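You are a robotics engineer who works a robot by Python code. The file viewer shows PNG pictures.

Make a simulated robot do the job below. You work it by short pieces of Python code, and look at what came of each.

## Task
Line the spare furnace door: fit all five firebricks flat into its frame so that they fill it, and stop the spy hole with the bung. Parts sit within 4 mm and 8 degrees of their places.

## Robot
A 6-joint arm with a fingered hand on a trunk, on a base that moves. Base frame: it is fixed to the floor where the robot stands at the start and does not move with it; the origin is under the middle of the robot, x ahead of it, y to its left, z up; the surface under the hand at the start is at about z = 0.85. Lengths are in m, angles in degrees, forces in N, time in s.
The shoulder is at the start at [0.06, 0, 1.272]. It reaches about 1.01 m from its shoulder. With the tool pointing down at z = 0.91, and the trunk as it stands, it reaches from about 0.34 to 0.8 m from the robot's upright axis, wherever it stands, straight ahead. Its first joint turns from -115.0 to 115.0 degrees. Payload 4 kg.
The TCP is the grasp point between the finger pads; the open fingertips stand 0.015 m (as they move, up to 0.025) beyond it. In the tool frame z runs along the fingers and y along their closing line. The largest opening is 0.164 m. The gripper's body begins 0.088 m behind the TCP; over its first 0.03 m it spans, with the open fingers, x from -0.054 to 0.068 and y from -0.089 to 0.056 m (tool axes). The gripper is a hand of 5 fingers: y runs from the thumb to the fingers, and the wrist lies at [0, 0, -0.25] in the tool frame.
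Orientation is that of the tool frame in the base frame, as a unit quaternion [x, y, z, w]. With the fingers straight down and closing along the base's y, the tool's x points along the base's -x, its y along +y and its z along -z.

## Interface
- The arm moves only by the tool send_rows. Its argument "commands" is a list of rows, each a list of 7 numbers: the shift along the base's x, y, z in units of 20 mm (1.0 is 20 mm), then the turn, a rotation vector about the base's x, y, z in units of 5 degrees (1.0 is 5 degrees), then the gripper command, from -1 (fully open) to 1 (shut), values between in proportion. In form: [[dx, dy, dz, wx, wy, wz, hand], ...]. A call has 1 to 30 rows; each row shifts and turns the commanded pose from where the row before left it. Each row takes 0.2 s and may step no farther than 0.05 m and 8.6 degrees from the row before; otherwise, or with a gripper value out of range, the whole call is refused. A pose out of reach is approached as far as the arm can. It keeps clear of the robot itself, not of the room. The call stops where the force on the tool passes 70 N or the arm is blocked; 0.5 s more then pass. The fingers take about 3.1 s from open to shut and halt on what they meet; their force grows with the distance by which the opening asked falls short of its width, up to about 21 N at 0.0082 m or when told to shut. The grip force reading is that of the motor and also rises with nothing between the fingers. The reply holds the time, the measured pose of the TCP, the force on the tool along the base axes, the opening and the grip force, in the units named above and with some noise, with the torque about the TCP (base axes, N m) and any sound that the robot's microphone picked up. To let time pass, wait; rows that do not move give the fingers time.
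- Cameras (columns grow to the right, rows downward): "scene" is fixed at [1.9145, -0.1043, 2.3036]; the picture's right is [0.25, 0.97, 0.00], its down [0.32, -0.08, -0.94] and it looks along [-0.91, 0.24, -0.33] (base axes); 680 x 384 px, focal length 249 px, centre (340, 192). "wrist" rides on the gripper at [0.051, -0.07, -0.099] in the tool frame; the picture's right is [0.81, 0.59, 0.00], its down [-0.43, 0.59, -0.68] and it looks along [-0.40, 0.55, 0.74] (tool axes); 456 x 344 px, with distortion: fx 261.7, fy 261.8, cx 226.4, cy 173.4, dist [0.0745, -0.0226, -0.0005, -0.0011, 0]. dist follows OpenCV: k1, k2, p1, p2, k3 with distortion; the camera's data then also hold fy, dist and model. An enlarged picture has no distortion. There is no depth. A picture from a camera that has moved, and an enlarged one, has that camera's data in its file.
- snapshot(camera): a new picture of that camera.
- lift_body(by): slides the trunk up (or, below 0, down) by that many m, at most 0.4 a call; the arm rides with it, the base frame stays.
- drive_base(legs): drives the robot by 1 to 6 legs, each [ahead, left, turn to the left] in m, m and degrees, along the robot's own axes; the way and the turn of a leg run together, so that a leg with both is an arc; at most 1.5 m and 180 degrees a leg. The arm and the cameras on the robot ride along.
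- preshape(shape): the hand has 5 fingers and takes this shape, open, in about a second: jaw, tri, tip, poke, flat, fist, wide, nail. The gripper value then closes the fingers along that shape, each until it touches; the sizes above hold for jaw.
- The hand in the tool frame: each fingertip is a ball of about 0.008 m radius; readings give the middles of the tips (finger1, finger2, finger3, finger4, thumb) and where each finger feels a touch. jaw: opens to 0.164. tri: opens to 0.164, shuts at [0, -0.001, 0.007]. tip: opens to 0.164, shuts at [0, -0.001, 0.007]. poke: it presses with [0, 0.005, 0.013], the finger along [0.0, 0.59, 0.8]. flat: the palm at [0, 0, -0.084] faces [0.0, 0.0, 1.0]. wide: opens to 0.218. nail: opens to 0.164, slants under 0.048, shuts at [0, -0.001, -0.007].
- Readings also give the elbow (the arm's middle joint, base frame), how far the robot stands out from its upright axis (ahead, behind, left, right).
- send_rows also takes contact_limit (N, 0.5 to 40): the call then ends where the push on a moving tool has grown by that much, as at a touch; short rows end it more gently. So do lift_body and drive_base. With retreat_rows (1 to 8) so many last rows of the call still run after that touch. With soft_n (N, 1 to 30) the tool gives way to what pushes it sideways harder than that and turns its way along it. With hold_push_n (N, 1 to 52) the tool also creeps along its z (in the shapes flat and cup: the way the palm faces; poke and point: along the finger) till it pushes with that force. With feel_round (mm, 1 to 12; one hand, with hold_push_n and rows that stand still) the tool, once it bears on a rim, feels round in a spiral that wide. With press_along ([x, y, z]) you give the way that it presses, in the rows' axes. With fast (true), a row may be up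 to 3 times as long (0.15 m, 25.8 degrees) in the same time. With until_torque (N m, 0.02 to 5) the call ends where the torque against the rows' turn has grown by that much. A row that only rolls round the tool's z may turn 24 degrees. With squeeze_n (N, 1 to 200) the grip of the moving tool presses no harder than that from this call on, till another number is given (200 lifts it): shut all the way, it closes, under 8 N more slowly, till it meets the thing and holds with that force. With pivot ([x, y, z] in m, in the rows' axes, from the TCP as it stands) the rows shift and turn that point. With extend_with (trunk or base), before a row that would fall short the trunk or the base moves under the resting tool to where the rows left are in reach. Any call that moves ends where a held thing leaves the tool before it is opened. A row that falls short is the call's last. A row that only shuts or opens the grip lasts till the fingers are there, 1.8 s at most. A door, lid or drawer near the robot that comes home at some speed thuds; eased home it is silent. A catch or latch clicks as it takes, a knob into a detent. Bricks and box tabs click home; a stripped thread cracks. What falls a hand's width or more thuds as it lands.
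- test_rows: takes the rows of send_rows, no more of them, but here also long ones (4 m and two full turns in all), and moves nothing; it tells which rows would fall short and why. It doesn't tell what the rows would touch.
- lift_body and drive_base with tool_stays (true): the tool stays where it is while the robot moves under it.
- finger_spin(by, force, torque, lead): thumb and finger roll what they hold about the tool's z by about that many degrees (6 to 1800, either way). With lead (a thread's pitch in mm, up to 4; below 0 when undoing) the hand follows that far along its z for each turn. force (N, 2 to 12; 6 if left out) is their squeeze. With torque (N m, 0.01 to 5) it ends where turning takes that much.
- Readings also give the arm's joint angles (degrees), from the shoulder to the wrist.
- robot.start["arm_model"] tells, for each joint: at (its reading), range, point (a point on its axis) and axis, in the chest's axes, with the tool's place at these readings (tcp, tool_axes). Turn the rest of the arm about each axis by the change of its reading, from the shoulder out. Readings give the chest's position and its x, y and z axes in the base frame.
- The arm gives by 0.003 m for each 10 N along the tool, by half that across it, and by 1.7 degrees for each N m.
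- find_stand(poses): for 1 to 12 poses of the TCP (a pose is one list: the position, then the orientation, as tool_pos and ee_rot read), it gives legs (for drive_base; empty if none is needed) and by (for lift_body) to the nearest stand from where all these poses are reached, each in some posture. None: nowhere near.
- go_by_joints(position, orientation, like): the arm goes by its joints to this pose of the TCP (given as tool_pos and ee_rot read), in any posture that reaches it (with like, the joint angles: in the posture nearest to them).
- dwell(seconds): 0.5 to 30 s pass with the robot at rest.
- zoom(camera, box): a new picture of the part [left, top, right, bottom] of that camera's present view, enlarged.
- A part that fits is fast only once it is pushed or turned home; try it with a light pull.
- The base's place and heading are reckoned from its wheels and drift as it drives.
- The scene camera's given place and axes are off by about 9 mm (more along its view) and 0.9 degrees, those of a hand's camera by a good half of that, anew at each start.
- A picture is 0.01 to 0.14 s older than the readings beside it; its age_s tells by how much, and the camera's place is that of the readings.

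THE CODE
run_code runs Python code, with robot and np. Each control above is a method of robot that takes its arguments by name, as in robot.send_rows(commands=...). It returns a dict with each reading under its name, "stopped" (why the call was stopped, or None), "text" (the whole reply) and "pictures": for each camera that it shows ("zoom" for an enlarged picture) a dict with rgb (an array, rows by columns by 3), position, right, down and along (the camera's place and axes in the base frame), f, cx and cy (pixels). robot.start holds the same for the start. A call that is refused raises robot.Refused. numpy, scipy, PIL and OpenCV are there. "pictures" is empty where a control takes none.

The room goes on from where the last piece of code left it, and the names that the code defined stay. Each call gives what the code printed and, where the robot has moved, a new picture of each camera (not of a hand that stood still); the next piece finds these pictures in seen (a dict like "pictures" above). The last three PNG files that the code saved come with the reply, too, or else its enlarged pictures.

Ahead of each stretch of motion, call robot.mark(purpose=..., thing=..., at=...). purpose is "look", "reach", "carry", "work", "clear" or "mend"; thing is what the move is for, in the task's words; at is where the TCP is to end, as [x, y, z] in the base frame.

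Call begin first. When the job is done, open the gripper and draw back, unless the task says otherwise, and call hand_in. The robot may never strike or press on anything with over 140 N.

Request:
begin()

```text
The code runs in /workdir/runs/start0.
clock: 0.0
tool_pos: [0.5194, -0.0232, 1.1579]
ee_rot: [-0.001, 1.0, -0.001, -0.001]
ft_force: [-0.8, 0.5, 0.1]
ft_torque: [-0.02, -0.01, -0.02]
grip_width: 0.1639
grasp_force: 0.1
shape: jaw
fingertips: [[0.0857, -0.0277, 0.0066], [0.0528, 0.0731, 0.0071], [-0.0534, 0.0733, 0.0074], [-0.084, -0.0273, 0.0066], [-0.0004, -0.0905, 0.0065]]
joint angles: [3.1, 11.0, 0.0, 114.3, 0.0, 54.7, -93.1]
elbow: [0.1657, -0.0072, 1.6108]
trunk travel left (down, up): [-0.8, 0.19]
robot x, y, heading: [-0.0016, 0.0046, 0.1]
stands out: [0.615, 0.308, 0.308, 0.308]
chest position: [0.0017, 0.0008, 1.2716]
chest axes: [[1.0, 0.0, -0.0011], [0.0, 1.0, -0.0008], [0.0011, 0.0008, 1.0]]
at 0 s; pictures: scene, wrist
```

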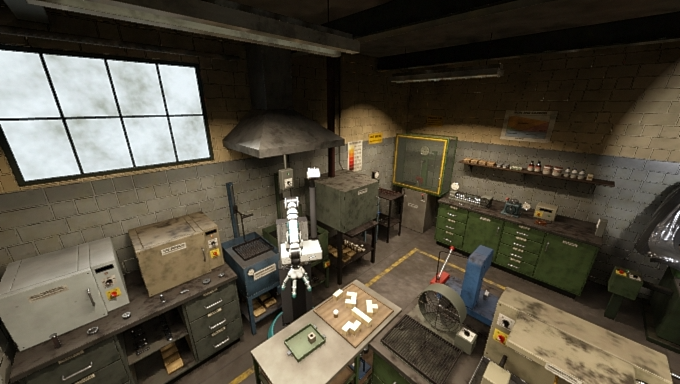

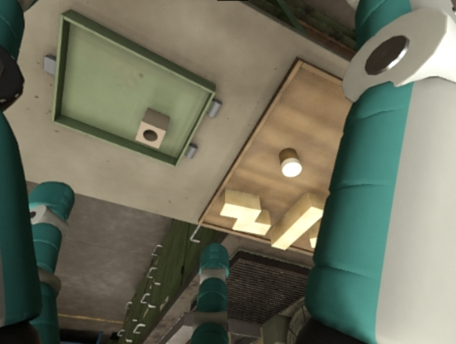

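```python
import numpy as np
from PIL import Image
print(robot.start.keys())
print(robot.start['arm_model'])
for k,v in robot.start['pictures'].items():
    print(k,{a:b for a,b in v.items() if a!='rgb'})
z=robot.zoom(camera='scene',box=[270,270,400,384])
print(z['text'])
p=z['pictures']['zoom'];print({a:b for a,b in p.items() if a!='rgb'},p['rgb'].shape)
Image.fromarray(p['rgb']).save('z0.png')
z1=robot.zoom(camera='scene',box=[315,275,395,350])
Image.fromarray(z1['pictures']['zoom']['rgb']).save('z1.png')
z2=robot.zoom(camera='scene',box=[275,315,335,370])
Image.fromarray(z2['pictures']['zoom']['rgb']).save('z2.png')
```

```text
dict_keys(['stopped', 'text', 'clock', 'tool_pos', 'ee_rot', 'ft_force', 'ft_torque', 'grip_width', 'grasp_force', 'shape', 'fingertips', 'joint angles', 'elbow', 'trunk travel left (down, up)', 'robot x, y, heading', 'stands out', 'chest position', 'chest axes', 'pictures', 'arm_model'])
{'at': [3.07, 11.05, 0.0, 114.3, -0.01, 54.66, -93.06], 'range': [[-112.0, 112.0], [-18.0, 155.0], [0.0, 0.0], [2.0, 147.0], [-164.0, 164.0], [-81.0, 81.0], [-172.0, 172.0]], 'point': [[0.0587, -0.0009, -0.0996], [0.0586, -0.001, 0.0004], [0.0787, -0.0022, 0.1043], [0.1639, -0.0069, 0.3393], [0.2918, -0.0137, 0.2963], [0.5159, -0.0256, 0.1376], [0.5159, -0.0256, 0.0676]], 'axis': [[0.0011, 0.0008, -1.0], [0.0535, 0.9986, 0.0008], [0.0, 0.0, 0.0], [0.0535, 0.9986, 0.0008], [0.8152, -0.0432, -0.5776], [0.0534, 0.9986, 0.0007], [0.001, 0.0007, -1.0]], 'slides': [False, False, False, False, False, False, False], 'tcp': [0.5161, -0.0254, -0.1124], 'tool_axes': [[-1.0, 0.0, -0.001], [0.0, 1.0, 0.0007], [0.001, 0.0007, -1.0]]}
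scene {'position': array([ 1.9145, -0.1043,  2.3036]), 'right': array([0.2528, 0.9675, 0.    ]), 'down': array([ 0.323 , -0.0844, -0.9426]), 'along': array([-0.912 ,  0.2383, -0.3338]), 'f': 249.3, 'cx': 340.0, 'cy': 192.0, 'age_s': 0.044}
wrist {'position': array([ 0.4691, -0.0925,  1.2573]), 'right': array([-0.809 ,  0.5878,  0.0011]), 'down': array([0.4341, 0.5961, 0.6754]), 'along': array([ 0.3963,  0.547 , -0.7374]), 'f': 261.7, 'cx': 226.4, 'cy': 173.4, 'fy': 261.8, 'dist': array([ 0.0745, -0.0226, -0.0005, -0.0011,  0.    ]), 'model': 'radial', 'age_s': 0.048}
3.37 times; it has an f, cx and cy of its own
{'position': array([ 1.9145, -0.1043,  2.3036]), 'right': array([0.2528, 0.9675, 0.    ]), 'down': array([ 0.323 , -0.0844, -0.9426]), 'along': array([-0.912 ,  0.2383, -0.3338]), 'f': 839.6, 'cx': 356.8, 'cy': -262.7, 'age_s': 0.044} (384, 680, 3)
at 0 s; pictures: z0.png, z1.png, z2.png
```

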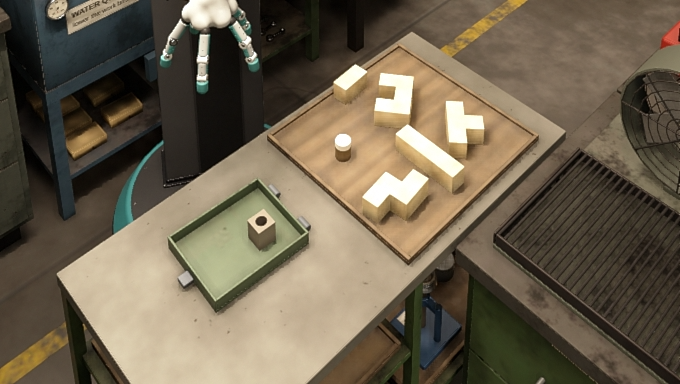

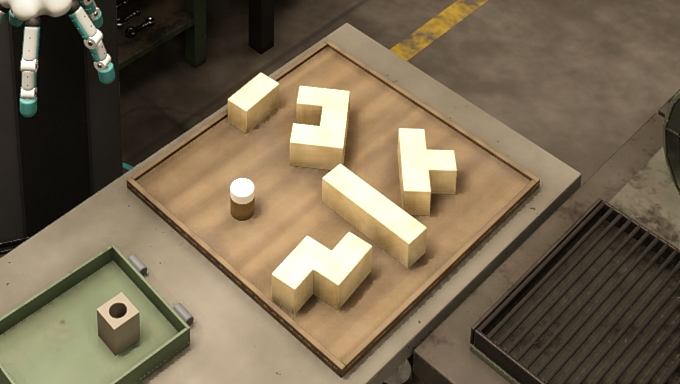

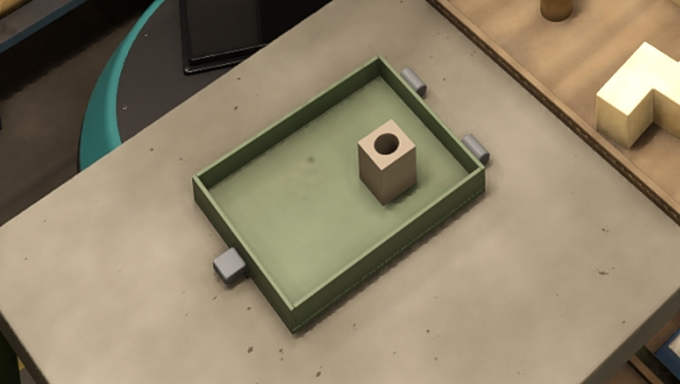

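```python
import cv2, pickle
def cam(p): return {a:b for a,b in p.items() if a!='rgb'}
def ray(p,u,v):
    if 'dist' in p and p.get('dist') is not None and np.any(np.array(p['dist'])!=0):
        K=np.array([[p['f'],0,p['cx']],[0,p.get('fy',p['f']),p['cy']],[0,0,1]])
        x,y=cv2.undistortPoints(np.array([[[u,v]]],float),K,np.array(p['dist'])).ravel()
    else:
        x=(u-p['cx'])/p['f'];y=(v-p['cy'])/p.get('fy',p['f'])
    d=np.array(p['along'])+x*np.array(p['right'])+y*np.array(p['down'])
    return d/np.linalg.norm(d)
def hit(p,u,v,z):
    d=ray(p,u,v);o=np.array(p['position']);return o+d*(z-o[2])/d[2]
def proj(p,X):
    X=np.atleast_2d(X)-np.array(p['position'])
    c=np.stack([X@p['right'],X@p['down'],X@p['along']],1)
    x=c[:,0]/c[:,2];y=c[:,1]/c[:,2]
    if 'dist' in p and p.get('dist') is not None:
        k1,k2,p1,p2,k3=p['dist'];r2=x*x+y*y;f=1+k1*r2+k2*r2**2+k3*r2**3
        x,y=x*f+2*p1*x*y+p2*(r2+2*x*x), y*f+p1*(r2+2*y*y)+2*p2*x*y
    return np.stack([x*p['f']+p['cx'],y*p.get('fy',p['f'])+p['cy']],1)
def zoom(c,box):
    return robot.zoom(camera=c,box=box)['pictures']['zoom']
def save(p,name,s=1):
    im=p['rgb'] if isinstance(p,dict) else p
    if s!=1: im=cv2.resize(im,None,fx=s,fy=s,interpolation=cv2.INTER_CUBIC)
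    Image.fromarray(im).save(name)
SA=zoom('scene',[325,284,385,318]);SB=zoom('scene',[322,305,382,339]);SC=zoom('scene',[270,322,340,364])
for n,p in zip('ABC',[SA,SB,SC]):
    print(cam(p),p['rgb'].shape);save(p,f's{n}.png',2)
```

```text
{'position': array([ 1.9145, -0.1043,  2.3036]), 'right': array([0.2528, 0.9675, 0.    ]), 'down': array([ 0.323 , -0.0844, -0.9426]), 'along': array([-0.912 ,  0.2383, -0.3338]), 'f': 2815.3, 'cx': 170.6, 'cy': -1039.1, 'age_s': 0.044} (384, 680, 3)
{'position': array([ 1.9145, -0.1043,  2.3036]), 'right': array([0.2528, 0.9675, 0.    ]), 'down': array([ 0.323 , -0.0844, -0.9426]), 'along': array([-0.912 ,  0.2383, -0.3338]), 'f': 2815.3, 'cx': 204.5, 'cy': -1276.2, 'age_s': 0.044} (384, 680, 3)
{'position': array([ 1.9145, -0.1043,  2.3036]), 'right': array([0.2528, 0.9675, 0.    ]), 'down': array([ 0.323 , -0.0844, -0.9426]), 'along': array([-0.912 ,  0.2383, -0.3338]), 'f': 2279.0, 'cx': 660.0, 'cy': -1188.6, 'age_s': 0.044} (384, 680, 3)
at 0 s; pictures: sA.png, sB.png, sC.png
```

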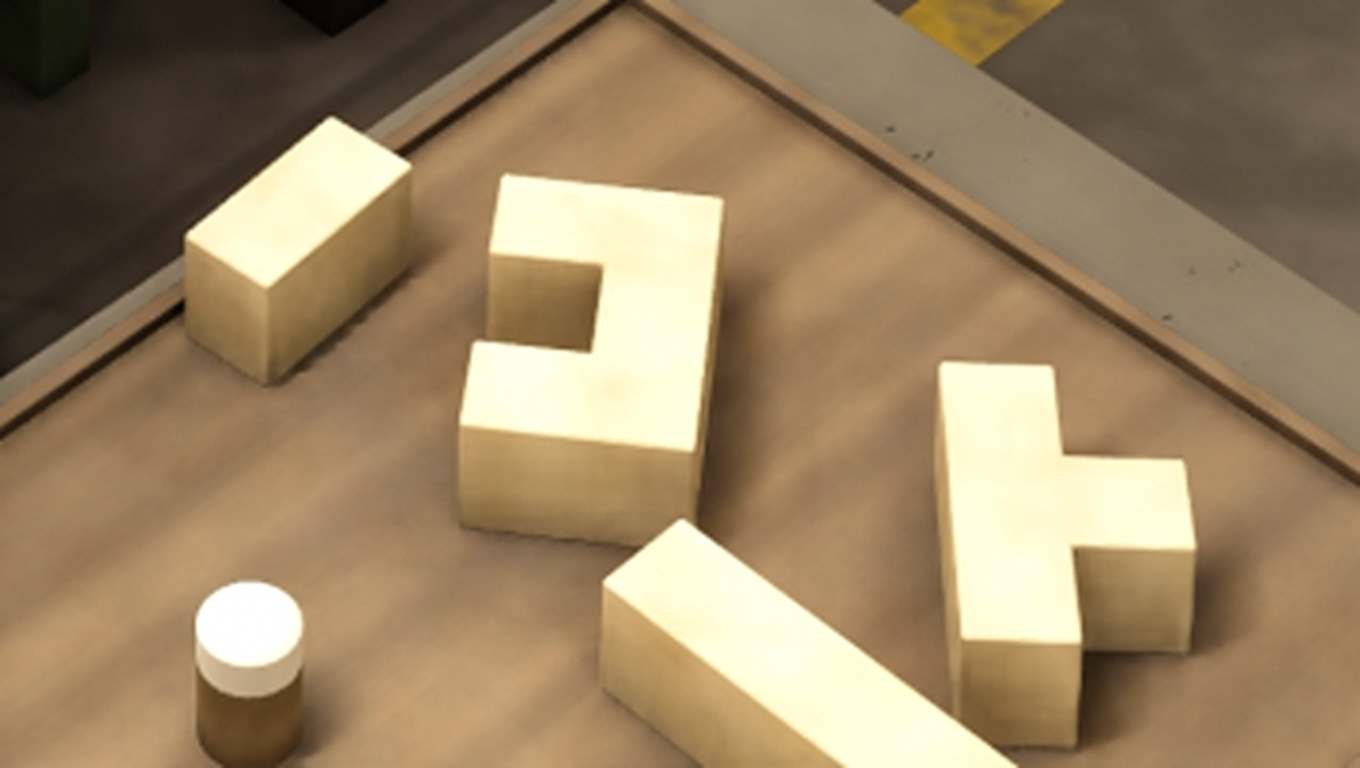

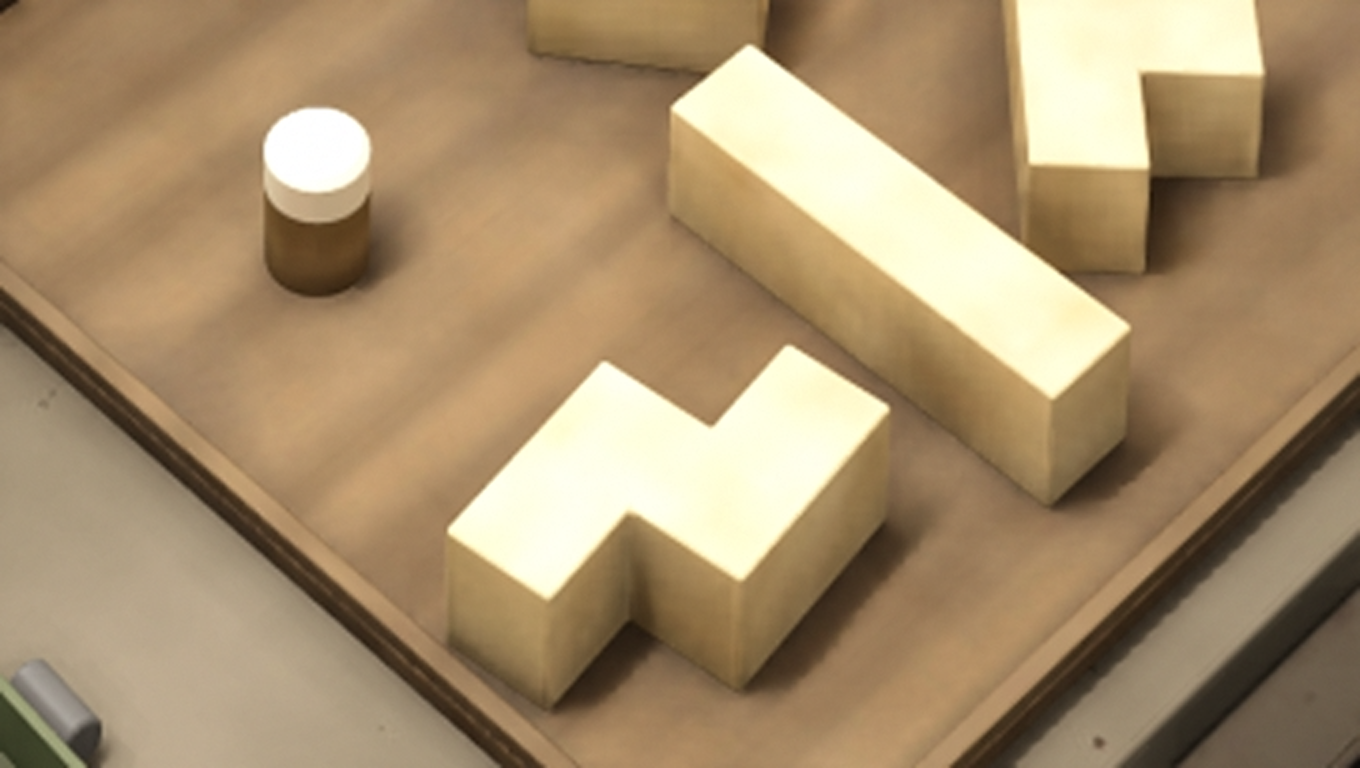

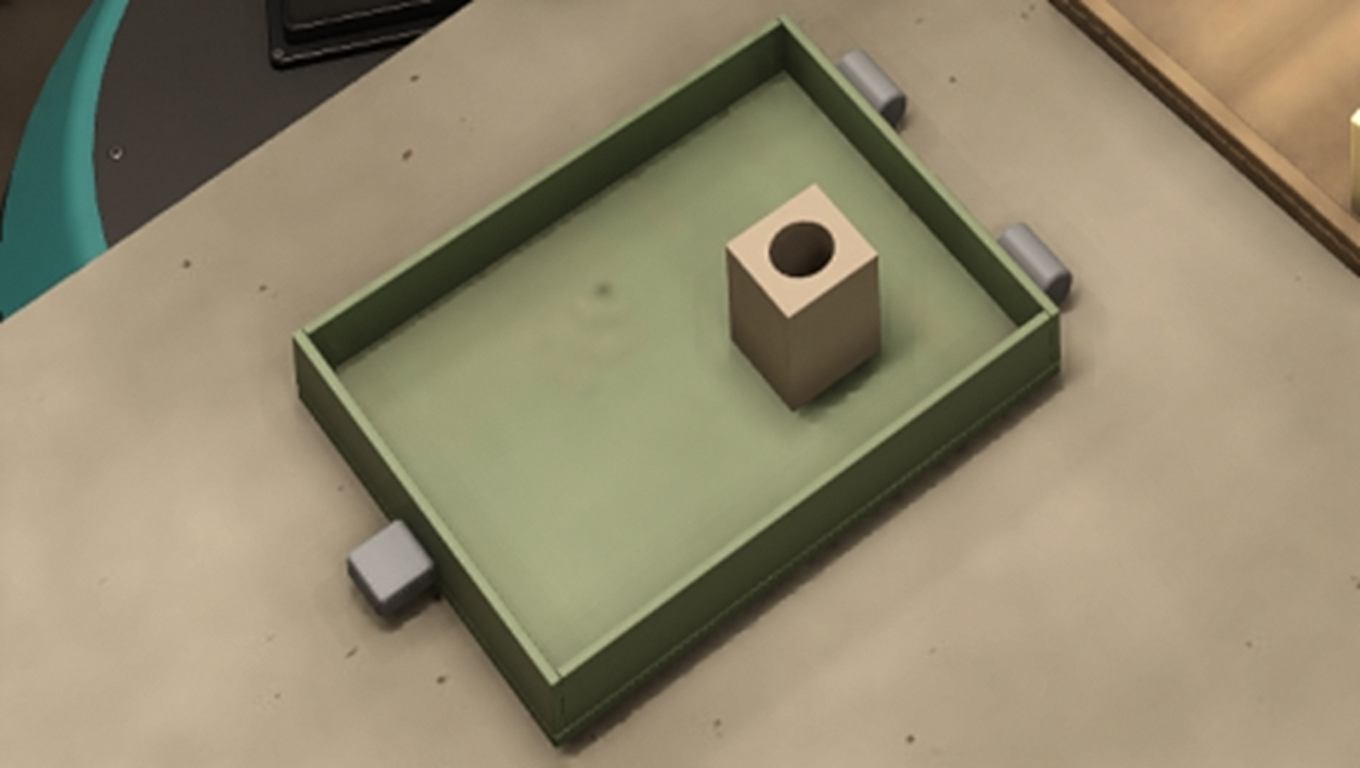

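```python
W0=robot.snapshot(camera='wrist')['pictures']['wrist']
WA=zoom('wrist',[35,0,235,175]);WB=zoom('wrist',[190,130,340,260]); WC=zoom('wrist',[120,95,190,160])
for n,p in zip('ABC',[WA,WB,WC]):
    print(cam(p),p['rgb'].shape);save(p,f'w{n}.png',3)
```

```text
{'position': array([ 0.4691, -0.0925,  1.2573]), 'right': array([-0.809 ,  0.5878,  0.0011]), 'down': array([0.4341, 0.5961, 0.6754]), 'along': array([ 0.3963,  0.547 , -0.7374]), 'f': 533.2, 'cx': 407.7, 'cy': 343.3, 'age_s': 0.048} (347, 456, 3)
{'position': array([ 0.4691, -0.0925,  1.2573]), 'right': array([-0.809 ,  0.5878,  0.0011]), 'down': array([0.4341, 0.5961, 0.6754]), 'along': array([ 0.3963,  0.547 , -0.7374]), 'f': 702.9, 'cx': 125.9, 'cy': 116.1, 'age_s': 0.048} (347, 456, 3)
{'position': array([ 0.4691, -0.0925,  1.2573]), 'right': array([-0.809 ,  0.5878,  0.0011]), 'down': array([0.4341, 0.5961, 0.6754]), 'along': array([ 0.3963,  0.547 , -0.7374]), 'f': 1406.0, 'cx': 607.0, 'cy': 417.6, 'age_s': 0.048} (347, 456, 3)
at 0 s; pictures: wA.png, wB.png, wC.png
```

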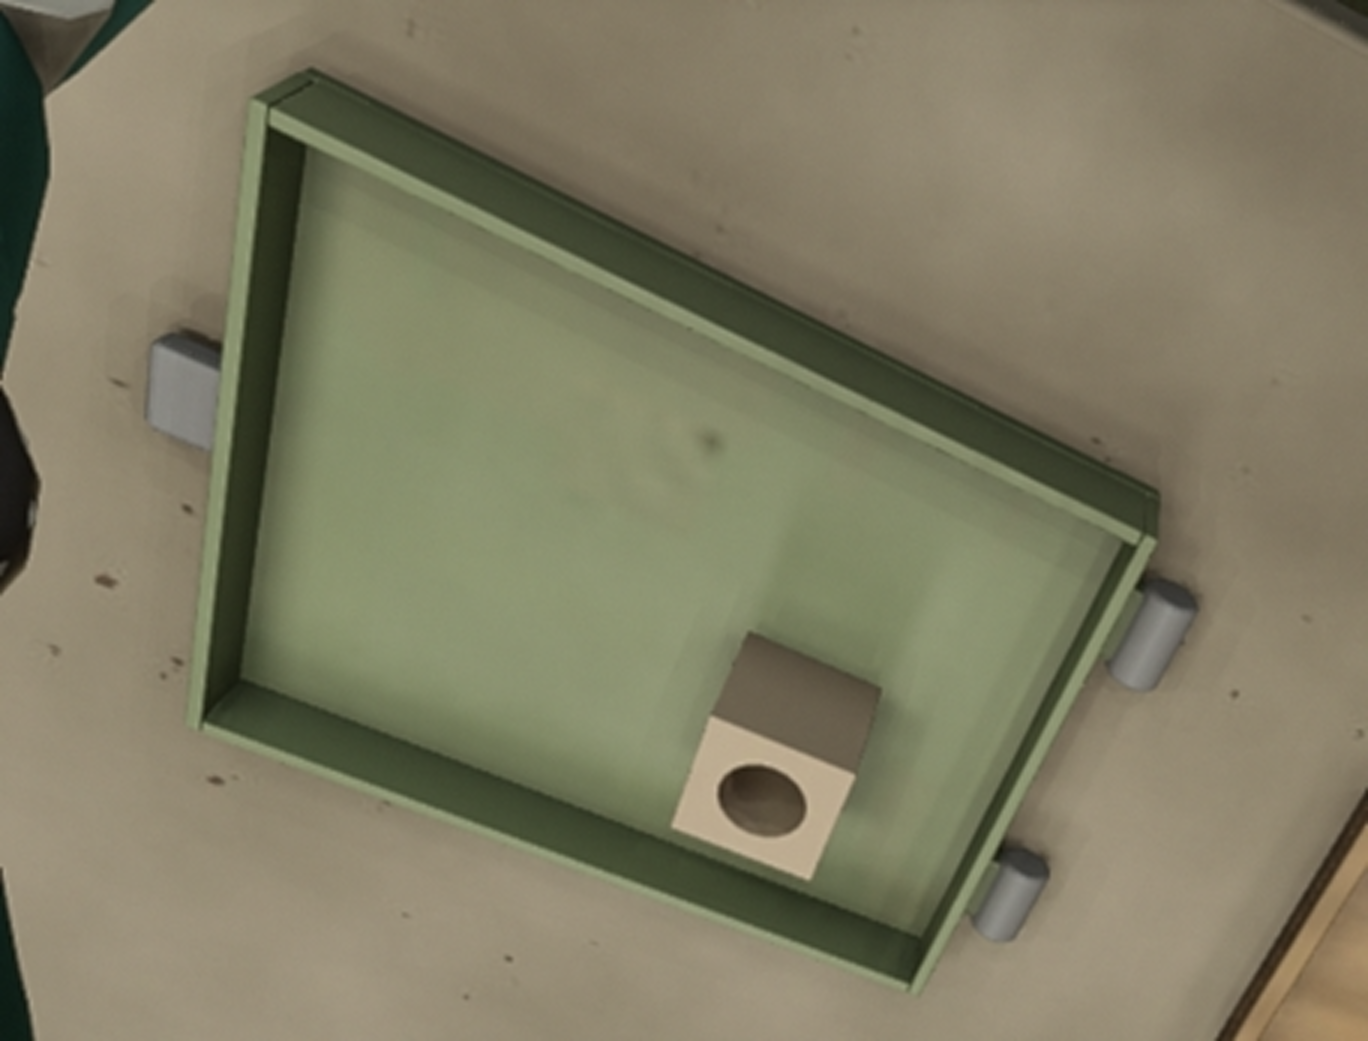

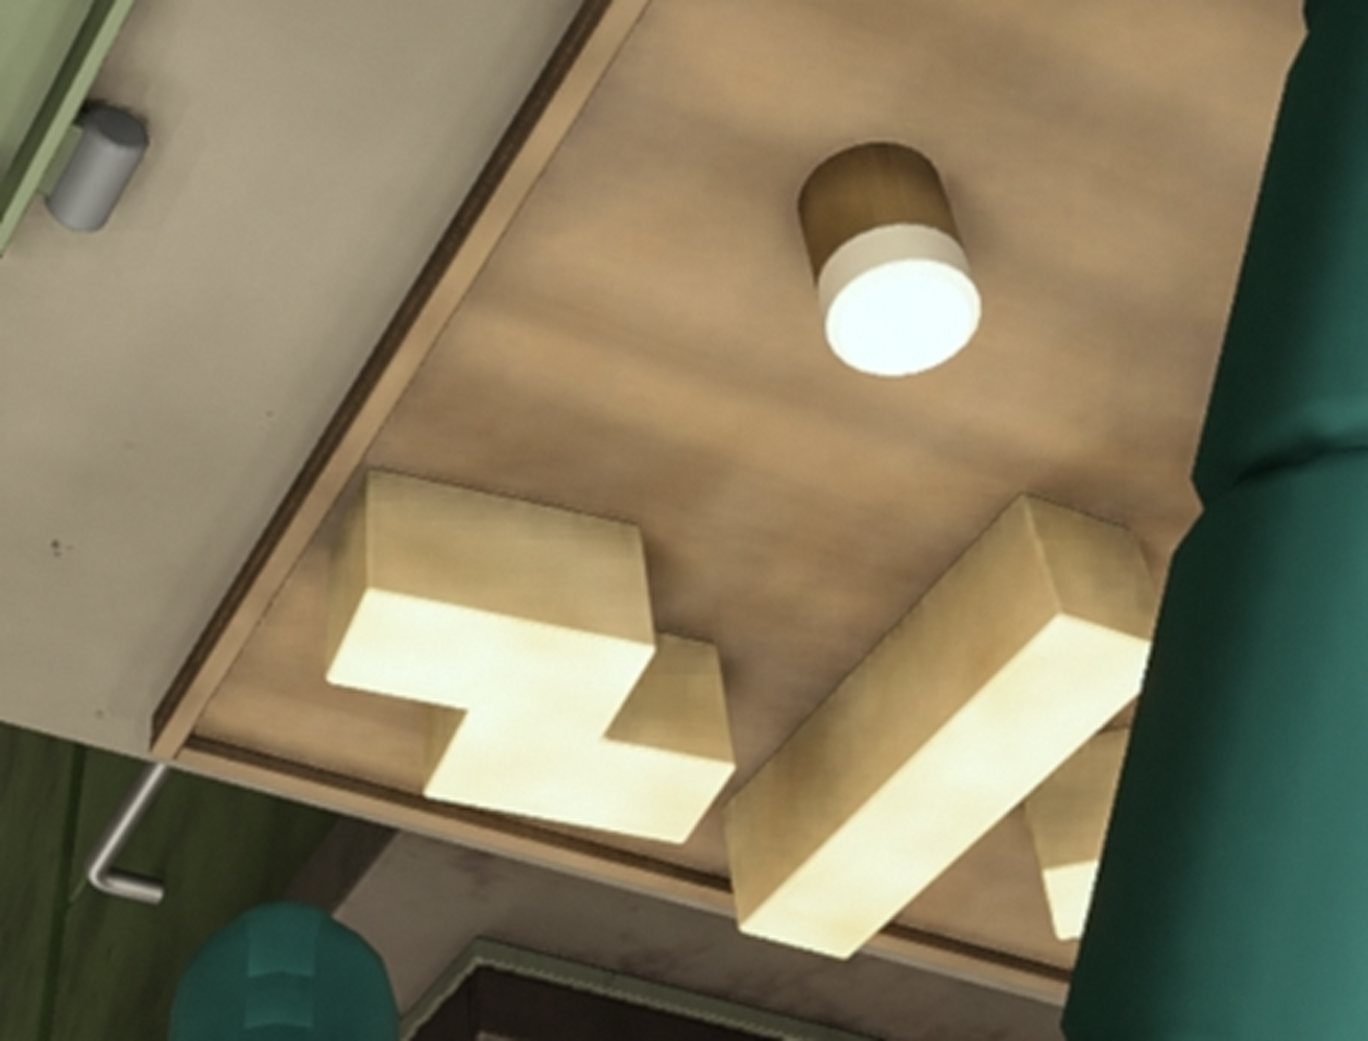

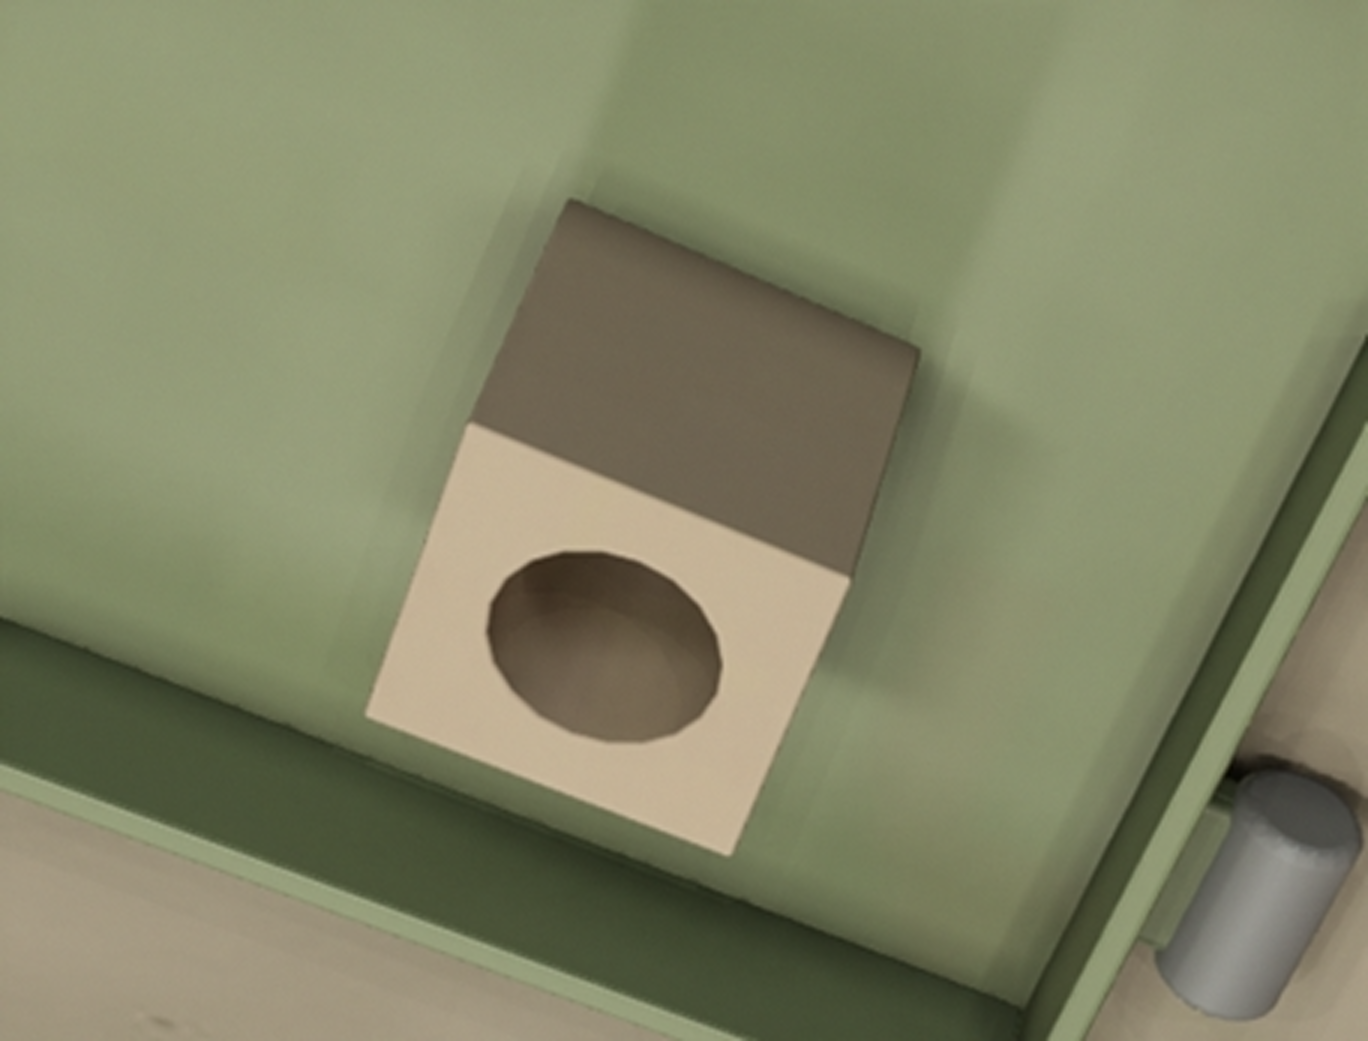

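```python
def px(uv,s): return ((uv[0]+.5)/s-.5,(uv[1]+.5)/s-.5)
def tri(obs):
    A=np.zeros((3,3));b=np.zeros(3);L=[]
    for p,uv in obs:
        d=ray(p,*uv);o=np.array(p['position']);M=np.eye(3)-np.outer(d,d);A+=M;b+=M@o;L.append((M,o))
    X=np.linalg.solve(A,b)
    return X,[np.linalg.norm(M@(X-o)) for M,o in L]
pairs={
'fA':((SC,(783,15)),(WA,(1157,541))),'fB':((SC,(1060,311)),(WA,(918,994))),'fC':((SC,(555,684)),(WA,(188,725))),'fD':((SC,(294,337)),(WA,(250,100))),
'sA':((SC,(816,184)),(WC,(850,579))),'sB':((SC,(878,255)),(WC,(731,856))),'sC':((SC,(789,317)),(WC,(366,714))),'sD':((SC,(726,247)),(WC,(470,423))),
'sDb':((SC,(732,340)),(WC,(571,199))),
'S0':((SB,(448,530)),(WB,(371,590))),'S1':((SB,(604,361)),(WB,(655,649))),'S2':((SB,(712,427)),(WB,(605,738))),'S3':((SB,(789,345)),(WB,(734,766))),
'S4':((SB,(889,407)),(WB,(684,842))),'S5':((SB,(741,581)),(WB,(425,795))),'S6':((SB,(631,512)),(WB,(467,709))),'S7':((SB,(548,599)),(WB,(327,679))),
'S0b':((SB,(449,643)),(WB,(368,470))),
'I0':((SB,(671,106)),(WB,(1061,613))),'I1':((SB,(1053,399)),(WB,(739,929))),'I2':((SB,(1130,326)),(WB,(846,958))),'I0b':((SB,(669,213)),(WB,(1026,491))),
'bung':((SB,(317,149)),(WB,(902,317))),
'spot':((SC,(603,290)),(WA,(711,441))),
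't1':((SC,(441,680)),(WA,(105,580))),'t2':((SC,(717,723)),(WA,(215,780))),'t3':((SC,(952,79)),(WA,(1235,694))),
}
P={}
for k,(a,b) in pairs.items():
    X,e=tri([(a[0],px(a[1],2)),(b[0],px(b[1],3))]);P[k]=X;print(k,X.round(4),np.round(e,4))
for a,b in [('fA','fB'),('fB','fC'),('fC','fD'),('fD','fA'),('sA','sB'),('sB','sC'),('sC','sD'),('sD','sA'),('I0','I1'),('I1','I2')]+[(f'S{i}',f'S{(i+1)%8}') for i in range(8)]:
    d=P[b]-P[a];print(a,b,np.linalg.norm(d).round(4),np.degrees(np.arctan2(d[1],d[0])).round(1))
```

```text
fA [0.5876 0.0374 0.8826] [0.0047 0.0047]
fB [0.7376 0.1121 0.8835] [0.0039 0.0039]
fC [ 0.8305 -0.0731  0.8829] [0.0031 0.0031]
fD [ 0.6807 -0.1484  0.8811] [0.0034 0.0034]
sA [0.6835 0.0354 0.9042] [0.0039 0.0039]
sB [0.7176 0.0522 0.9046] [0.0042 0.0042]
sC [0.7345 0.0182 0.9045] [0.0038 0.0038]
sD [0.7007 0.0012 0.9036] [0.0041 0.0041]
sDb [0.7007 0.0014 0.8595] [0.0041 0.0041]
S0 [0.7065 0.2261 0.9082] [0.0044 0.0044]
S1 [0.6607 0.2867 0.909 ] [0.0043 0.0043]
S2 [0.6911 0.3113 0.9084] [0.0045 0.0045]
S3 [0.669  0.3423 0.9089] [0.0042 0.0042]
S4 [0.698  0.3644 0.9091] [0.0045 0.0045]
S5 [0.7447 0.3034 0.9087] [0.0046 0.0046]
S6 [0.714  0.2793 0.9083] [0.0044 0.0044]
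S7 [0.7364 0.2478 0.9082] [0.0043 0.0043]
S0b [0.7078 0.2263 0.8655] [0.0045 0.0045]
I0 [0.571  0.3349 0.909 ] [0.0041 0.0041]
I1 [0.7075 0.4128 0.9091] [0.0045 0.0045]
I2 [0.6888 0.4446 0.9098] [0.0045 0.0045]
I0b [0.5708 0.3356 0.8657] [0.0049 0.0049]
bung [0.5585 0.2223 0.9076] [0.0041 0.0041]
spot [ 0.6692 -0.0406  0.8591] [0.004 0.004]
t1 [ 0.8144 -0.1087  0.8756] [0.003 0.003]
t2 [ 0.8509 -0.0409  0.8736] [0.014 0.014]
t3 [0.6066 0.0972 0.855 ] [0.0045 0.0045]
fA fB 0.1676 26.5
fB fC 0.2071 -63.4
fC fD 0.1677 -153.3
fD fA 0.2078 116.6
sA sB 0.0381 26.2
sB sC 0.0379 -63.7
sC sD 0.0378 -153.3
sD sA 0.0382 116.8
I0 I1 0.1572 29.7
I1 I2 0.0369 120.5
S0 S1 0.076 127.1
S1 S2 0.0391 39.0
S2 S3 0.0381 125.4
S3 S4 0.0364 37.3
S4 S5 0.0768 -52.6
S5 S6 0.039 -141.9
S6 S7 0.0388 -54.6
S7 S0 0.037 -144.1
at 0 s; pictures: none, as the robot has not moved
```

```python
tops={'U':(SA,[(504,174),(723,197),(695,449),(460,424),(473,341),(591,352),(602,265),(490,253)]),
'T':(SA,[(940,363),(1053,366),(1062,455),(1185,460),(1196,548),(1073,546),(1081,642),(961,639)]),
'D':(SA,[(331,116),(412,166),(268,288),(185,236)]),
'S':(SB,[(448,530),(604,361),(712,427),(789,345),(889,407),(741,581),(631,512),(548,599)]),
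'I':(SB,[(750,44),(1130,326),(1053,399),(671,106)])}
TP={}
for k,(p,uv) in tops.items():
    X=np.array([hit(p,*px(q,2),0.909) for q in uv]);TP[k]=X
    d=np.roll(X,-1,0)-X
    print(k,X[:,:2].round(4).tolist());print('   ',np.linalg.norm(d,axis=1).round(4),np.degrees(np.arctan2(d[:,1],d[:,0])).round(1))
# local cells (right-handed, seen from above)
cells={'I':[(0,0),(1,0),(2,0),(3,0)],'D':[(0,0),(1,0)],'T':[(0,0),(1,0),(2,0),(1,1)],'U':[(0,0),(1,0),(2,0),(0,1),(2,1)]}
# S: local x along 126deg, local y along 216deg
ex=np.array([np.cos(np.radians(126)),np.sin(np.radians(126))]);ey=np.array([-ex[1],ex[0]])
print(((TP['S'][:,:2]-TP['S'][0,:2])@np.stack([ex,ey],1)/0.039).round(1))
```

```text
U [[0.3928, 0.3518], [0.4227, 0.4221], [0.5302, 0.3769], [0.5003, 0.3055], [0.4658, 0.3197], [0.4806, 0.3566], [0.4432, 0.3719], [0.4281, 0.3365]]
    [0.0764 0.1166 0.0775 0.0373 0.0397 0.0404 0.0385 0.0385] [  66.9  -22.8 -112.7  157.5   68.1  157.6 -113.1  156.7]
T [[0.5148, 0.4678], [0.5256, 0.5037], [0.563, 0.4922], [0.5752, 0.5302], [0.6107, 0.5192], [0.5999, 0.4814], [0.6371, 0.4693], [0.6264, 0.4333]]
    [0.0376 0.0392 0.04   0.0372 0.0393 0.039  0.0376 0.1169] [  73.3  -17.2   72.3  -17.3 -105.9  -18.  -106.5  162.9]
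D [[0.3496, 0.3007], [0.3809, 0.3218], [0.4248, 0.2591], [0.3938, 0.2374]]
    [0.0377 0.0766 0.0378 0.0772] [  34.  -55. -145.  125.]
S [[0.7107, 0.2218], [0.6647, 0.2829], [0.6957, 0.3072], [0.6732, 0.3387], [0.7022, 0.3605], [0.7488, 0.2992], [0.7182, 0.2752], [0.7405, 0.2436]]
    [0.0765 0.0394 0.0388 0.0363 0.077  0.0388 0.0387 0.0369] [ 127.    38.   125.6   36.9  -52.8 -141.9  -54.8 -143.9]
I [[0.5572, 0.3638], [0.6926, 0.4411], [0.7119, 0.4089], [0.5753, 0.3316]]
    [0.1559 0.0375 0.1569 0.037 ] [  29.7  -59.1 -150.5  119.3]
[[ 0.   0. ]
 [ 2.   0. ]
 [ 2.  -1. ]
 [ 3.  -1. ]
 [ 3.  -1.9]
 [ 1.  -2. ]
 [ 1.  -1. ]
 [ 0.  -0.9]]
at 0 s; pictures: none, as the robot has not moved
```

```python
cells['S']=[(0,1),(1,1),(1,0),(2,0)]
def rot(c,k):
    for _ in range(k%4): c=[(-y,x) for x,y in c]
    return c
# frame axes: a = 26.5deg (4 cells), b = 116.5deg (5 cells); spy at a=2,b=3
free={(a,b) for a in range(4) for b in range(5)}-{(2,3)}
sols=[]
def solve(free,left,cur):
    if not left: sols.append(dict(cur));return
    t=min(free)
    for n in left:
        seenp=set()
        for k in range(4):
            c=rot(cells[n],k);m=min(c);o=(t[0]-m[0],t[1]-m[1]);cc=frozenset((x+o[0],y+o[1]) for x,y in c)
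            if cc in seenp: continue
            seenp.add(cc)
            if cc<=free: solve(free-cc,[l for l in left if l!=n],cur+[(n,(k,o,cc))])
solve(free,list('IDTUS'),[])
for s in sols:
    print({n:v[:2] for n,v in s.items()})
    for b in range(4,-1,-1):
        print(' '.join(next((n for n,v in s.items() if (a,b) in v[2]),'o') for a in range(4)))
```

```text
{'U': (3, (0, 2)), 'D': (0, (0, 3)), 'I': (0, (0, 4)), 'S': (0, (1, 0)), 'T': (1, (3, 1))}
I I I I
D D o T
U U T T
U S S T
U U S S
at 0 s; pictures: none, as the robot has not moved
```

```python
src=r'''
import numpy as np, cv2
from scipy.spatial.transform import Rotation as Rot
from scipy.optimize import least_squares
from scipy.ndimage import map_coordinates, gaussian_filter
from PIL import Image
def Rz(d):
    c,s=np.cos(np.radians(d)),np.sin(np.radians(d));return np.array([[c,-s,0],[s,c,0],[0,0,1.]])
def Rv(v): return cv2.Rodrigues(np.radians(np.asarray(v,float)))[0]
# outlines (CCW, in cells, as they lie in the frame's axes), about the centre of the bounding box
OUT={'I':[(0,0),(4,0),(4,1),(0,1)],'D':[(0,0),(2,0),(2,1),(0,1)],
'T':[(1,0),(2,0),(2,3),(1,3),(1,2),(0,2),(0,1),(1,1)],
'U':[(0,0),(2,0),(2,1),(1,1),(1,2),(2,2),(2,3),(0,3)],
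'S':[(1,0),(3,0),(3,1),(2,1),(2,2),(0,2),(0,1),(1,1)]}
RECT={'I':[(0,0,4,1)],'D':[(0,0,2,1)],'T':[(1,0,2,3),(0,1,2,2)],'U':[(0,0,1,3),(0,0,2,1),(0,2,2,3)],'S':[(1,0,3,1),(0,1,2,2),(1,0,2,2)]}
CEN={k:np.max(v,0)/2 for k,v in OUT.items()}
GOAL={'I':(2,4.5),'D':(1,3.5),'T':(3,2.5),'U':(1,1.5),'S':(2.5,1)}
def poly(n,pitch,ins):
    V=(np.array(OUT[n],float)-CEN[n])*pitch
    d=np.roll(V,-1,0)-V;d/=np.linalg.norm(d,axis=1)[:,None];nn=np.stack([-d[:,1],d[:,0]],1)
    return V+ins*(nn+np.roll(nn,1,0))
def prism(V,z0,z1,Vv=None,bottom=True):
    E=[];n=len(V);Vv=V if Vv is None else Vv
    for i in range(n): E.append([[*V[i],z1],[*V[(i+1)%n],z1]])
    for i in range(n): E.append([[*Vv[i],z0],[*Vv[i],z1]])
    for i in range(n): E.append([[*V[i],z0],[*V[(i+1)%n],z0]])
    return E
def rect(a,b,c=(0,0)): return np.array([[-a,-b],[a,-b],[a,b],[-a,b]])/2+np.array(c)
class Model:
    def __init__(s): s.p={};s.prior={};s.views=[]
    def add(s,k,v,sig=None):
        s.p[k]=np.atleast_1d(np.array(v,float))
        if sig is not None: s.prior[k]=(s.p[k].copy(),np.broadcast_to(np.array(sig,float),s.p[k].shape).copy())
    def geom(s,o):
        p=s.p
        if o=='F':
            A,B,t,hw=p['fdim'];w,h,da,db=p['spy'];pt=p['pitch'][0];c=(0.5*pt+da,pt+db)
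            E=prism(rect(A,B),0,hw)+prism(rect(A+2*t,B+2*t),0,hw)[:8]+prism(rect(w,w,c),0,h)
            Bx=[([-A/2-t,-B/2-t,-.004],[-A/2,B/2+t,hw]),([A/2,-B/2-t,-.004],[A/2+t,B/2+t,hw]),([-A/2-t,-B/2-t,-.004],[A/2+t,-B/2,hw]),([-A/2-t,B/2,-.004],[A/2+t,B/2+t,hw]),([c[0]-w/2,c[1]-w/2,0],[c[0]+w/2,c[1]+w/2,h])]
            return np.array(E),Bx
        n=o[0];pt=p['pitch'][0];g=p['ins'][0];h=p['h'][0]
        E=prism(poly(n,pt,g),p['bev'][0],h)
        Bx=[([*((np.array(r[:2])-CEN[n])*pt+g),0],[*((np.array(r[2:])-CEN[n])*pt-g),h]) for r in RECT[n]]
        return np.array(E),Bx
    def pose(s,o,v=None):
        p=s.p
        if o=='F': q=p['F'];return Rz(q[2]),np.array([q[0],q[1],p['zF'][0]])
        q=p[o]
        if o[1]=='b': return Rz(q[2]),np.array([q[0],q[1],p['zB'][0]])
        if o[1]=='f':
            R,t=s.pose('F');return R@Rz(q[2]),t+R@np.array([q[0],q[1],0])
        if o[1]=='h':
            R,t=s.tool(v);R=R@np.diag([-1.,1,-1]);return R@Rv([q[4],q[5],0])@Rz(q[3]),t+R@q[:3]
    def tool(s,v):
        R,t=v['tool'];e=s.p[v['stop']];return Rv(e[3:])@R,t+e[:3]
    def cam(s,v):
        c=v['cam'];R=np.stack([c['right'],c['down'],c['along']],1);t=np.array(c['position'])
        if v['kind']=='scene': e=s.p['cs'];return R@Rv(e[3:]),t+R@e[:3]
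        e=s.p['cw'];R2,t2=R@Rv(e[3:]),t+R@e[:3]
        n=s.p[v['stop']];Rn=Rv(n[3:]);t0=v['tool'][1]
        return Rn@R2,t0+n[:3]+Rn@(t2-t0)
    def proj(s,v,X,Rt=None):
        R,t=Rt or s.cam(v);c=v['cam'];Y=(np.atleast_2d(X)-t)@R
        return np.stack([Y[:,0]/Y[:,2]*c['f']+c['cx'],Y[:,1]/Y[:,2]*c['f']+c['cy']],1),Y[:,2]
    def ray(s,v,u,w):
        R,t=s.cam(v);c=v['cam'];d=R@np.array([(u-c['cx'])/c['f'],(w-c['cy'])/c['f'],1]);return t,d/np.linalg.norm(d)
    def hit(s,v,u,w,z):
        t,d=s.ray(v,u,w);return t+d*(z-t[2])/d[2]
    def visible(s,v,X):
        t=s.cam(v)[1];ok=np.ones(len(X),bool)
        for o in v['objs']:
            R,c=s.pose(o,v);P=(X-c)@R;D=(t-c)@R-P;L=np.linalg.norm(D,axis=1);D=D/L[:,None];D[np.abs(D)<1e-9]=1e-9
            for lo,hi in s.geom(o)[1]:
                a=(np.array(lo)+5e-5-P)/D;b=(np.array(hi)-5e-5-P)/D
                t0=np.minimum(a,b).max(1);t1=np.maximum(a,b).min(1)
                ok&=~((t1>np.maximum(t0,0))&(t0<L))
        return ok
    def measure(s,v,mm=2.0,only=None):
        im=v.get('sm')
        if im is None:
            im=v['sm']=gaussian_filter(v['rgb'].astype(np.float32),(.8,.8,0))
            r,g,b=[im[...,i] for i in range(3)]
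            m=((b>1.35*r+4)&(g>1.35*r+4)).astype(np.uint8)
            v['mask']=cv2.dilate(m,np.ones((9,9),np.uint8))>0
        H,W=im.shape[:2];Rt=s.cam(v);obs=[];f=v['cam']['f']
        for o in v['objs']:
            if only and o not in only: continue
            if o in v.get('skip',()): continue
            R,c=s.pose(o,v);E=s.geom(o)[0]@R.T+c
            for i,(A,B) in enumerate(E):
                uv,z=s.proj(v,np.array([A,B]),Rt)
                if z.min()<.03: continue
                L=np.linalg.norm(uv[1]-uv[0]);L3=np.linalg.norm(B-A)
                if L<10: continue
                n=int(np.clip(L/3,6,60));ts=np.linspace(.003/L3,1-.003/L3,n);X=A+ts[:,None]*(B-A)
                U,z=s.proj(v,X,Rt);d=(uv[1]-uv[0])/L;nr=np.array([-d[1],d[0]]);sc=f/z.mean()/1000
                r=max(mm*sc,2.0)
                ok=(U[:,0]>r+3)&(U[:,0]<W-r-4)&(U[:,1]>r+3)&(U[:,1]<H-r-4)
                if ok.sum()<5: continue
                ok&=s.visible(v,X)
                ok[ok]&=~v['mask'][U[ok,1].astype(int),U[ok,0].astype(int)]
                if ok.sum()<5: continue
                U=U[ok];ts=ts[ok];k=np.arange(-r-.5,r+.75,.25)
                Q=U[:,None]+k[None,:,None]*nr
                pr=np.stack([map_coordinates(im[...,j],[Q[...,1],Q[...,0]],order=1) for j in range(3)],-1)
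                G=np.linalg.norm(pr[:,4:]-pr[:,:-4],axis=2);kk=k[2:-2]
                Gw=G*np.exp(-.5*(kk/(1.3*r))**2);j=Gw.argmax(1);gm=G[np.arange(len(j)),j]
                good=(j>0)&(j<len(kk)-1)&(gm>5)
                if good.sum()<5: continue
                off=np.zeros(len(j))
                for q in range(len(j)):
                    w=np.clip(G[q]-.6*gm[q],0,None)*(np.abs(kk-kk[j[q]])<2.6);off[q]=(w*kk).sum()/max(w.sum(),1e-9)
                U,ts,off,gm=U[good],ts[good],off[good],gm[good];x=(U-uv[0])@d
                best=None;rng=np.random.default_rng(0)
                for _ in range(25):
                    a,b=rng.choice(len(x),2,replace=False)
                    if abs(x[a]-x[b])<.25*np.ptp(x): continue
                    sl=(off[a]-off[b])/(x[a]-x[b])
                    if abs(sl)>.1: continue
                    inl=np.abs(off-off[a]-sl*(x-x[a]))<.45
                    if best is None or inl.sum()>best.sum(): best=inl
                if best is None or best.sum()<5 or best.mean()<.55: continue
                cf=np.polyfit(x[best],off[best],1);idx=np.where(best)[0]
                wq=min(1,np.median(gm[best])/15)*min(1,np.sqrt(np.ptp(ts[best])*L3/.04))
                ne=len(E)//3
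                if o!='F' and i>=2*ne and o[1]!='h': wq*=.4
                if o!='F' and ne<=i<2*ne: wq*=.6
                for q in (idx[len(idx)//8],idx[-1-len(idx)//8]):
                    obs.append((o,i,ts[q],*(U[q]+nr*np.polyval(cf,x[q])),*nr,sc,wq))
        v['obs']=obs;v['byo']={}
        for o in set(b[0] for b in obs): v['byo'][o]=np.array([b[1:] for b in obs if b[0]==o])
    def vres(s,v,gc=None,raw=False):
        Rt=s.cam(v);out=[];gc={} if gc is None else gc
        for o,a in v['byo'].items():
            if o[0] not in gc: gc[o[0]]=s.geom(o)[0]
            R,c=s.pose(o,v);E=gc[o[0]][a[:,0].astype(int)];X=(E[:,0]+a[:,1:2]*(E[:,1]-E[:,0]))@R.T+c
            U,z=s.proj(v,X,Rt);r=((U-a[:,2:4])*a[:,4:6]).sum(1)/a[:,6]
            out.append(r if raw else r*a[:,7]/v['sig'])
        return np.concatenate(out) if out else np.zeros(0)
    def fit(s,keys,views=None):
        views=s.views if views is None else views
        views=[v for v in views if v.get('byo')]
        ix={};n=0
        for k in keys: ix[k]=slice(n,n+len(s.p[k]));n+=len(s.p[k])
        glob={'pitch','ins','h','bev','fdim','spy','F','zF','zB'}
        def dep(k,v): return k in glob or k==v['stop'] or k in v['byo'] or (k=='cs' and v['kind']=='scene') or (k=='cw' and v['kind']=='wrist')
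        for it in range(6):
            gc={};r0=[s.vres(v,gc) for v in views];o=np.cumsum([0]+[len(r) for r in r0]);J=np.zeros((o[-1],n))
            for k in keys:
                for j in range(len(s.p[k])):
                    s.p[k][j]+=1e-6;g2={} if k in glob else gc
                    for i,v in enumerate(views):
                        if dep(k,v): J[o[i]:o[i+1],ix[k].start+j]=(s.vres(v,g2)-r0[i])/1e-6
                    s.p[k][j]-=1e-6
            r=np.concatenate(r0);w=1/(1+(r/(1.5 if it>1 else 4))**2)
            Hh=J.T@(J*w[:,None]);g=J.T@(r*w)
            for k in keys:
                if k in s.prior:
                    m,sg=s.prior[k];ii=np.arange(ix[k].start,ix[k].stop);Hh[ii,ii]+=1/sg**2;g[ii]+=(s.p[k]-m)/sg**2
            Hh+=1e-6*np.eye(n);dx=-np.linalg.solve(Hh,g)
            for k in keys: s.p[k]+=dx[ix[k]]
        C=np.sqrt(np.diag(np.linalg.inv(Hh)));s.sd={k:C[ix[k]] for k in keys}
    def draw(s,v,name=None,k=2,extra=None):
        im=cv2.resize(v['rgb'],None,fx=k,fy=k,interpolation=cv2.INTER_CUBIC)
        for o in v['objs']:
            R,c=s.pose(o,v);E=s.geom(o)[0]@R.T+c
            for A,B in E:
                X=A+np.linspace(0,1,int(np.linalg.norm(B-A)/.003)+2)[:,None]*(B-A);X=X[s.visible(v,X)]
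                if len(X)==0: continue
                U,z=s.proj(v,X)
                for u in U[z>.02]:
                    if np.abs(u).max()<5000: cv2.circle(im,tuple(int(x) for x in np.round(((u+.5)*k-.5)*16)),14,(255,0,0),-1,cv2.LINE_AA,4)
        for b in v.get('obs',[]): cv2.circle(im,tuple(int(x) for x in np.round(((np.array(b[3:5])+.5)*k-.5)*16)),50,(0,0,255),1,cv2.LINE_AA,4)
        if extra is not None:
            for u in s.proj(v,extra)[0]: cv2.circle(im,tuple(int(x) for x in np.round(((u+.5)*k-.5)*16)),24,(255,0,255),-1,cv2.LINE_AA,4)
        if name: Image.fromarray(im).save(name)
        return im
'''
open('mdl.py','w').write(src);exec(src)
M=Model()
M.add('cs',np.zeros(6),[.009,.009,.015,.9,.9,.9]);M.add('cw',np.zeros(6),[.004,.004,.006,.5,.5,.5])
M.add('pitch',.04,.002);M.add('ins',.0014,.002);M.add('h',.044,.003);M.add('bev',0,.001)
M.add('fdim',[.161,.201,.0035,.024],.004);M.add('spy',[.038,.045,0,0],.003)
M.add('F',[.709,-.018,26.5],[.02,.02,5]);M.add('zF',.859,.01);M.add('zB',.865,.01)
init={'I':29.7,'D':125,'T':-107.3,'U':-113,'S':126.5}
for n,a in init.items():
    R=Rz(a)[:2,:2];L=TP[n][:,:2]@R;c=R@((L.max(0)+L.min(0))/2)+np.array([-.004,.004])
    M.add(n+'b',[*c,a],[.02,.02,5])
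def addstop(r):
    k=f'stop{len([q for q in M.p if q.startswith("stop")])}'
    M.add(k,np.zeros(6),[.0003]*3+[.05]*3);return k
def toolpose(r): return Rot.from_quat(r['ee_rot']).as_matrix(),np.array(r['tool_pos'])
def addview(p,kind,stop,r,objs):
    v=dict(rgb=p['rgb'],cam=cam(p),kind=kind,stop=stop,tool=toolpose(r),objs=list(objs),sig=.3 if kind=='scene' else .25);M.views.append(v);return v
st0=addstop(robot.start);OBJ=['F','Ib','Db','Tb','Ub','Sb']
for p in (SA,SB,SC): addview(p,'scene',st0,robot.start,OBJ)
for p in (WA,WB,WC): addview(p,'wrist',st0,robot.start,OBJ)
# coarse camera correction from the hand-picked corners
names=[k for k in pairs if k not in('t1','t2')]
def vw(p): return next(v for v in M.views if v['rgb'] is p['rgb'])
def f(x):
    M.p['cs']=x[:6].copy();out=[x[:6]/M.prior['cs'][1]]
    for i,k in enumerate(names):
        for (p,uv),s in zip(pairs[k],(2,3)):
            U,z=M.proj(vw(p),x[6+3*i:9+3*i]);out.append((U[0]-px(uv,s))*z[0]/p['f']/.0005)
    return np.concatenate(out)
r=least_squares(f,np.r_[np.zeros(6),np.concatenate([P[k] for k in names])],x_scale='jac');f(r.x);print(r.x[:6],r.cost)
PP=dict(zip(names,r.x[6:].reshape(-1,3)))
c=np.mean([PP[k] for k in('fA','fB','fC','fD')],0);print(c,PP['sDb'],PP['S0'],PP['S0b'])
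M.p['F'][:2]=c[:2];M.p['zF'][0]=PP['sDb'][2];zt=np.mean([PP[f'S{i}'][2] for i in range(8)]);M.p['zB'][0]=zt-.044
for n,a in init.items():
    p,uv=tops[n];X=np.array([M.hit(vw(p),*px(q,2),zt) for q in uv]);R=Rz(a)[:2,:2];L=X[:,:2]@R;M.p[n+'b'][:2]=R@((L.max(0)+L.min(0))/2)
KEYS=['cs','cw','pitch','ins','h','bev','fdim','spy','F','zF','zB','Ib','Db','Tb','Ub','Sb']
for mm in (2,1.5,1.2):
    for v in M.views: M.measure(v,mm)
    M.fit(KEYS)
np.set_printoptions(suppress=True,precision=4,linewidth=160)
for k in KEYS: print(k,M.p[k],M.sd[k])
for v in M.views: r=M.vres(v,raw=True);print(v['kind'],len(r),np.sqrt(np.mean(r**2)).round(2),np.median(abs(r)).round(2))
M.draw(M.views[0],'a.png');M.draw(M.views[3],'b.png',3);M.draw(M.views[4],'c.png',3)
```

```text
[-0.00657351 -0.00370015  0.00056106  0.07558341  0.31467901 -0.23985141] 4.704344553407749
[ 0.70699157 -0.01456883  0.88575305] [0.69874903 0.00470842 0.8627529 ] [0.70526176 0.22980445 0.90987572] [0.70647586 0.23008908 0.86729645]
cs [-0.0017 -0.0005  0.0002  0.1044  0.1563 -0.1284] [0.007  0.0054 0.0107 0.0687 0.2676 0.1209]
cw [-0.001   0.0001  0.0003  0.4249  0.1216  0.037 ] [0.0036 0.0034 0.0043 0.0745 0.2088 0.2153]
pitch [0.0398] [0.0003]
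ins [0.0008] [0.0001]
h [0.0422] [0.001]
bev [0.0002] [0.0009]
fdim [0.1611 0.2009 0.0034 0.0232] [0.001  0.0012 0.0001 0.0002]
spy [0.0382 0.0447 0.     0.0001] [0.0003 0.0003 0.0001 0.0001]
F [ 0.7062 -0.0166 26.3874] [0.0037 0.0037 0.29  ]
zF [0.8596] [0.0044]
zB [0.8641] [0.0045]
Ib [ 0.6276  0.3938 29.6437] [0.0044 0.0044 0.303 ]
Db [  0.3792   0.2872 124.9219] [0.0042 0.0044 0.4047]
Tb [   0.5745    0.4956 -107.0352] [0.0046 0.0048 0.3043]
Ub [   0.454     0.3715 -113.072 ] [0.0043 0.0045 0.3172]
Sb [  0.7005   0.2978 126.8743] [0.0042 0.004  0.3065]
scene 86 0.28 0.13
scene 78 0.29 0.17
scene 42 0.23 0.1
wrist 38 0.18 0.07
wrist 62 0.41 0.18
wrist 26 0.12 0.05
at 0 s; pictures: a.png, b.png, c.png
```

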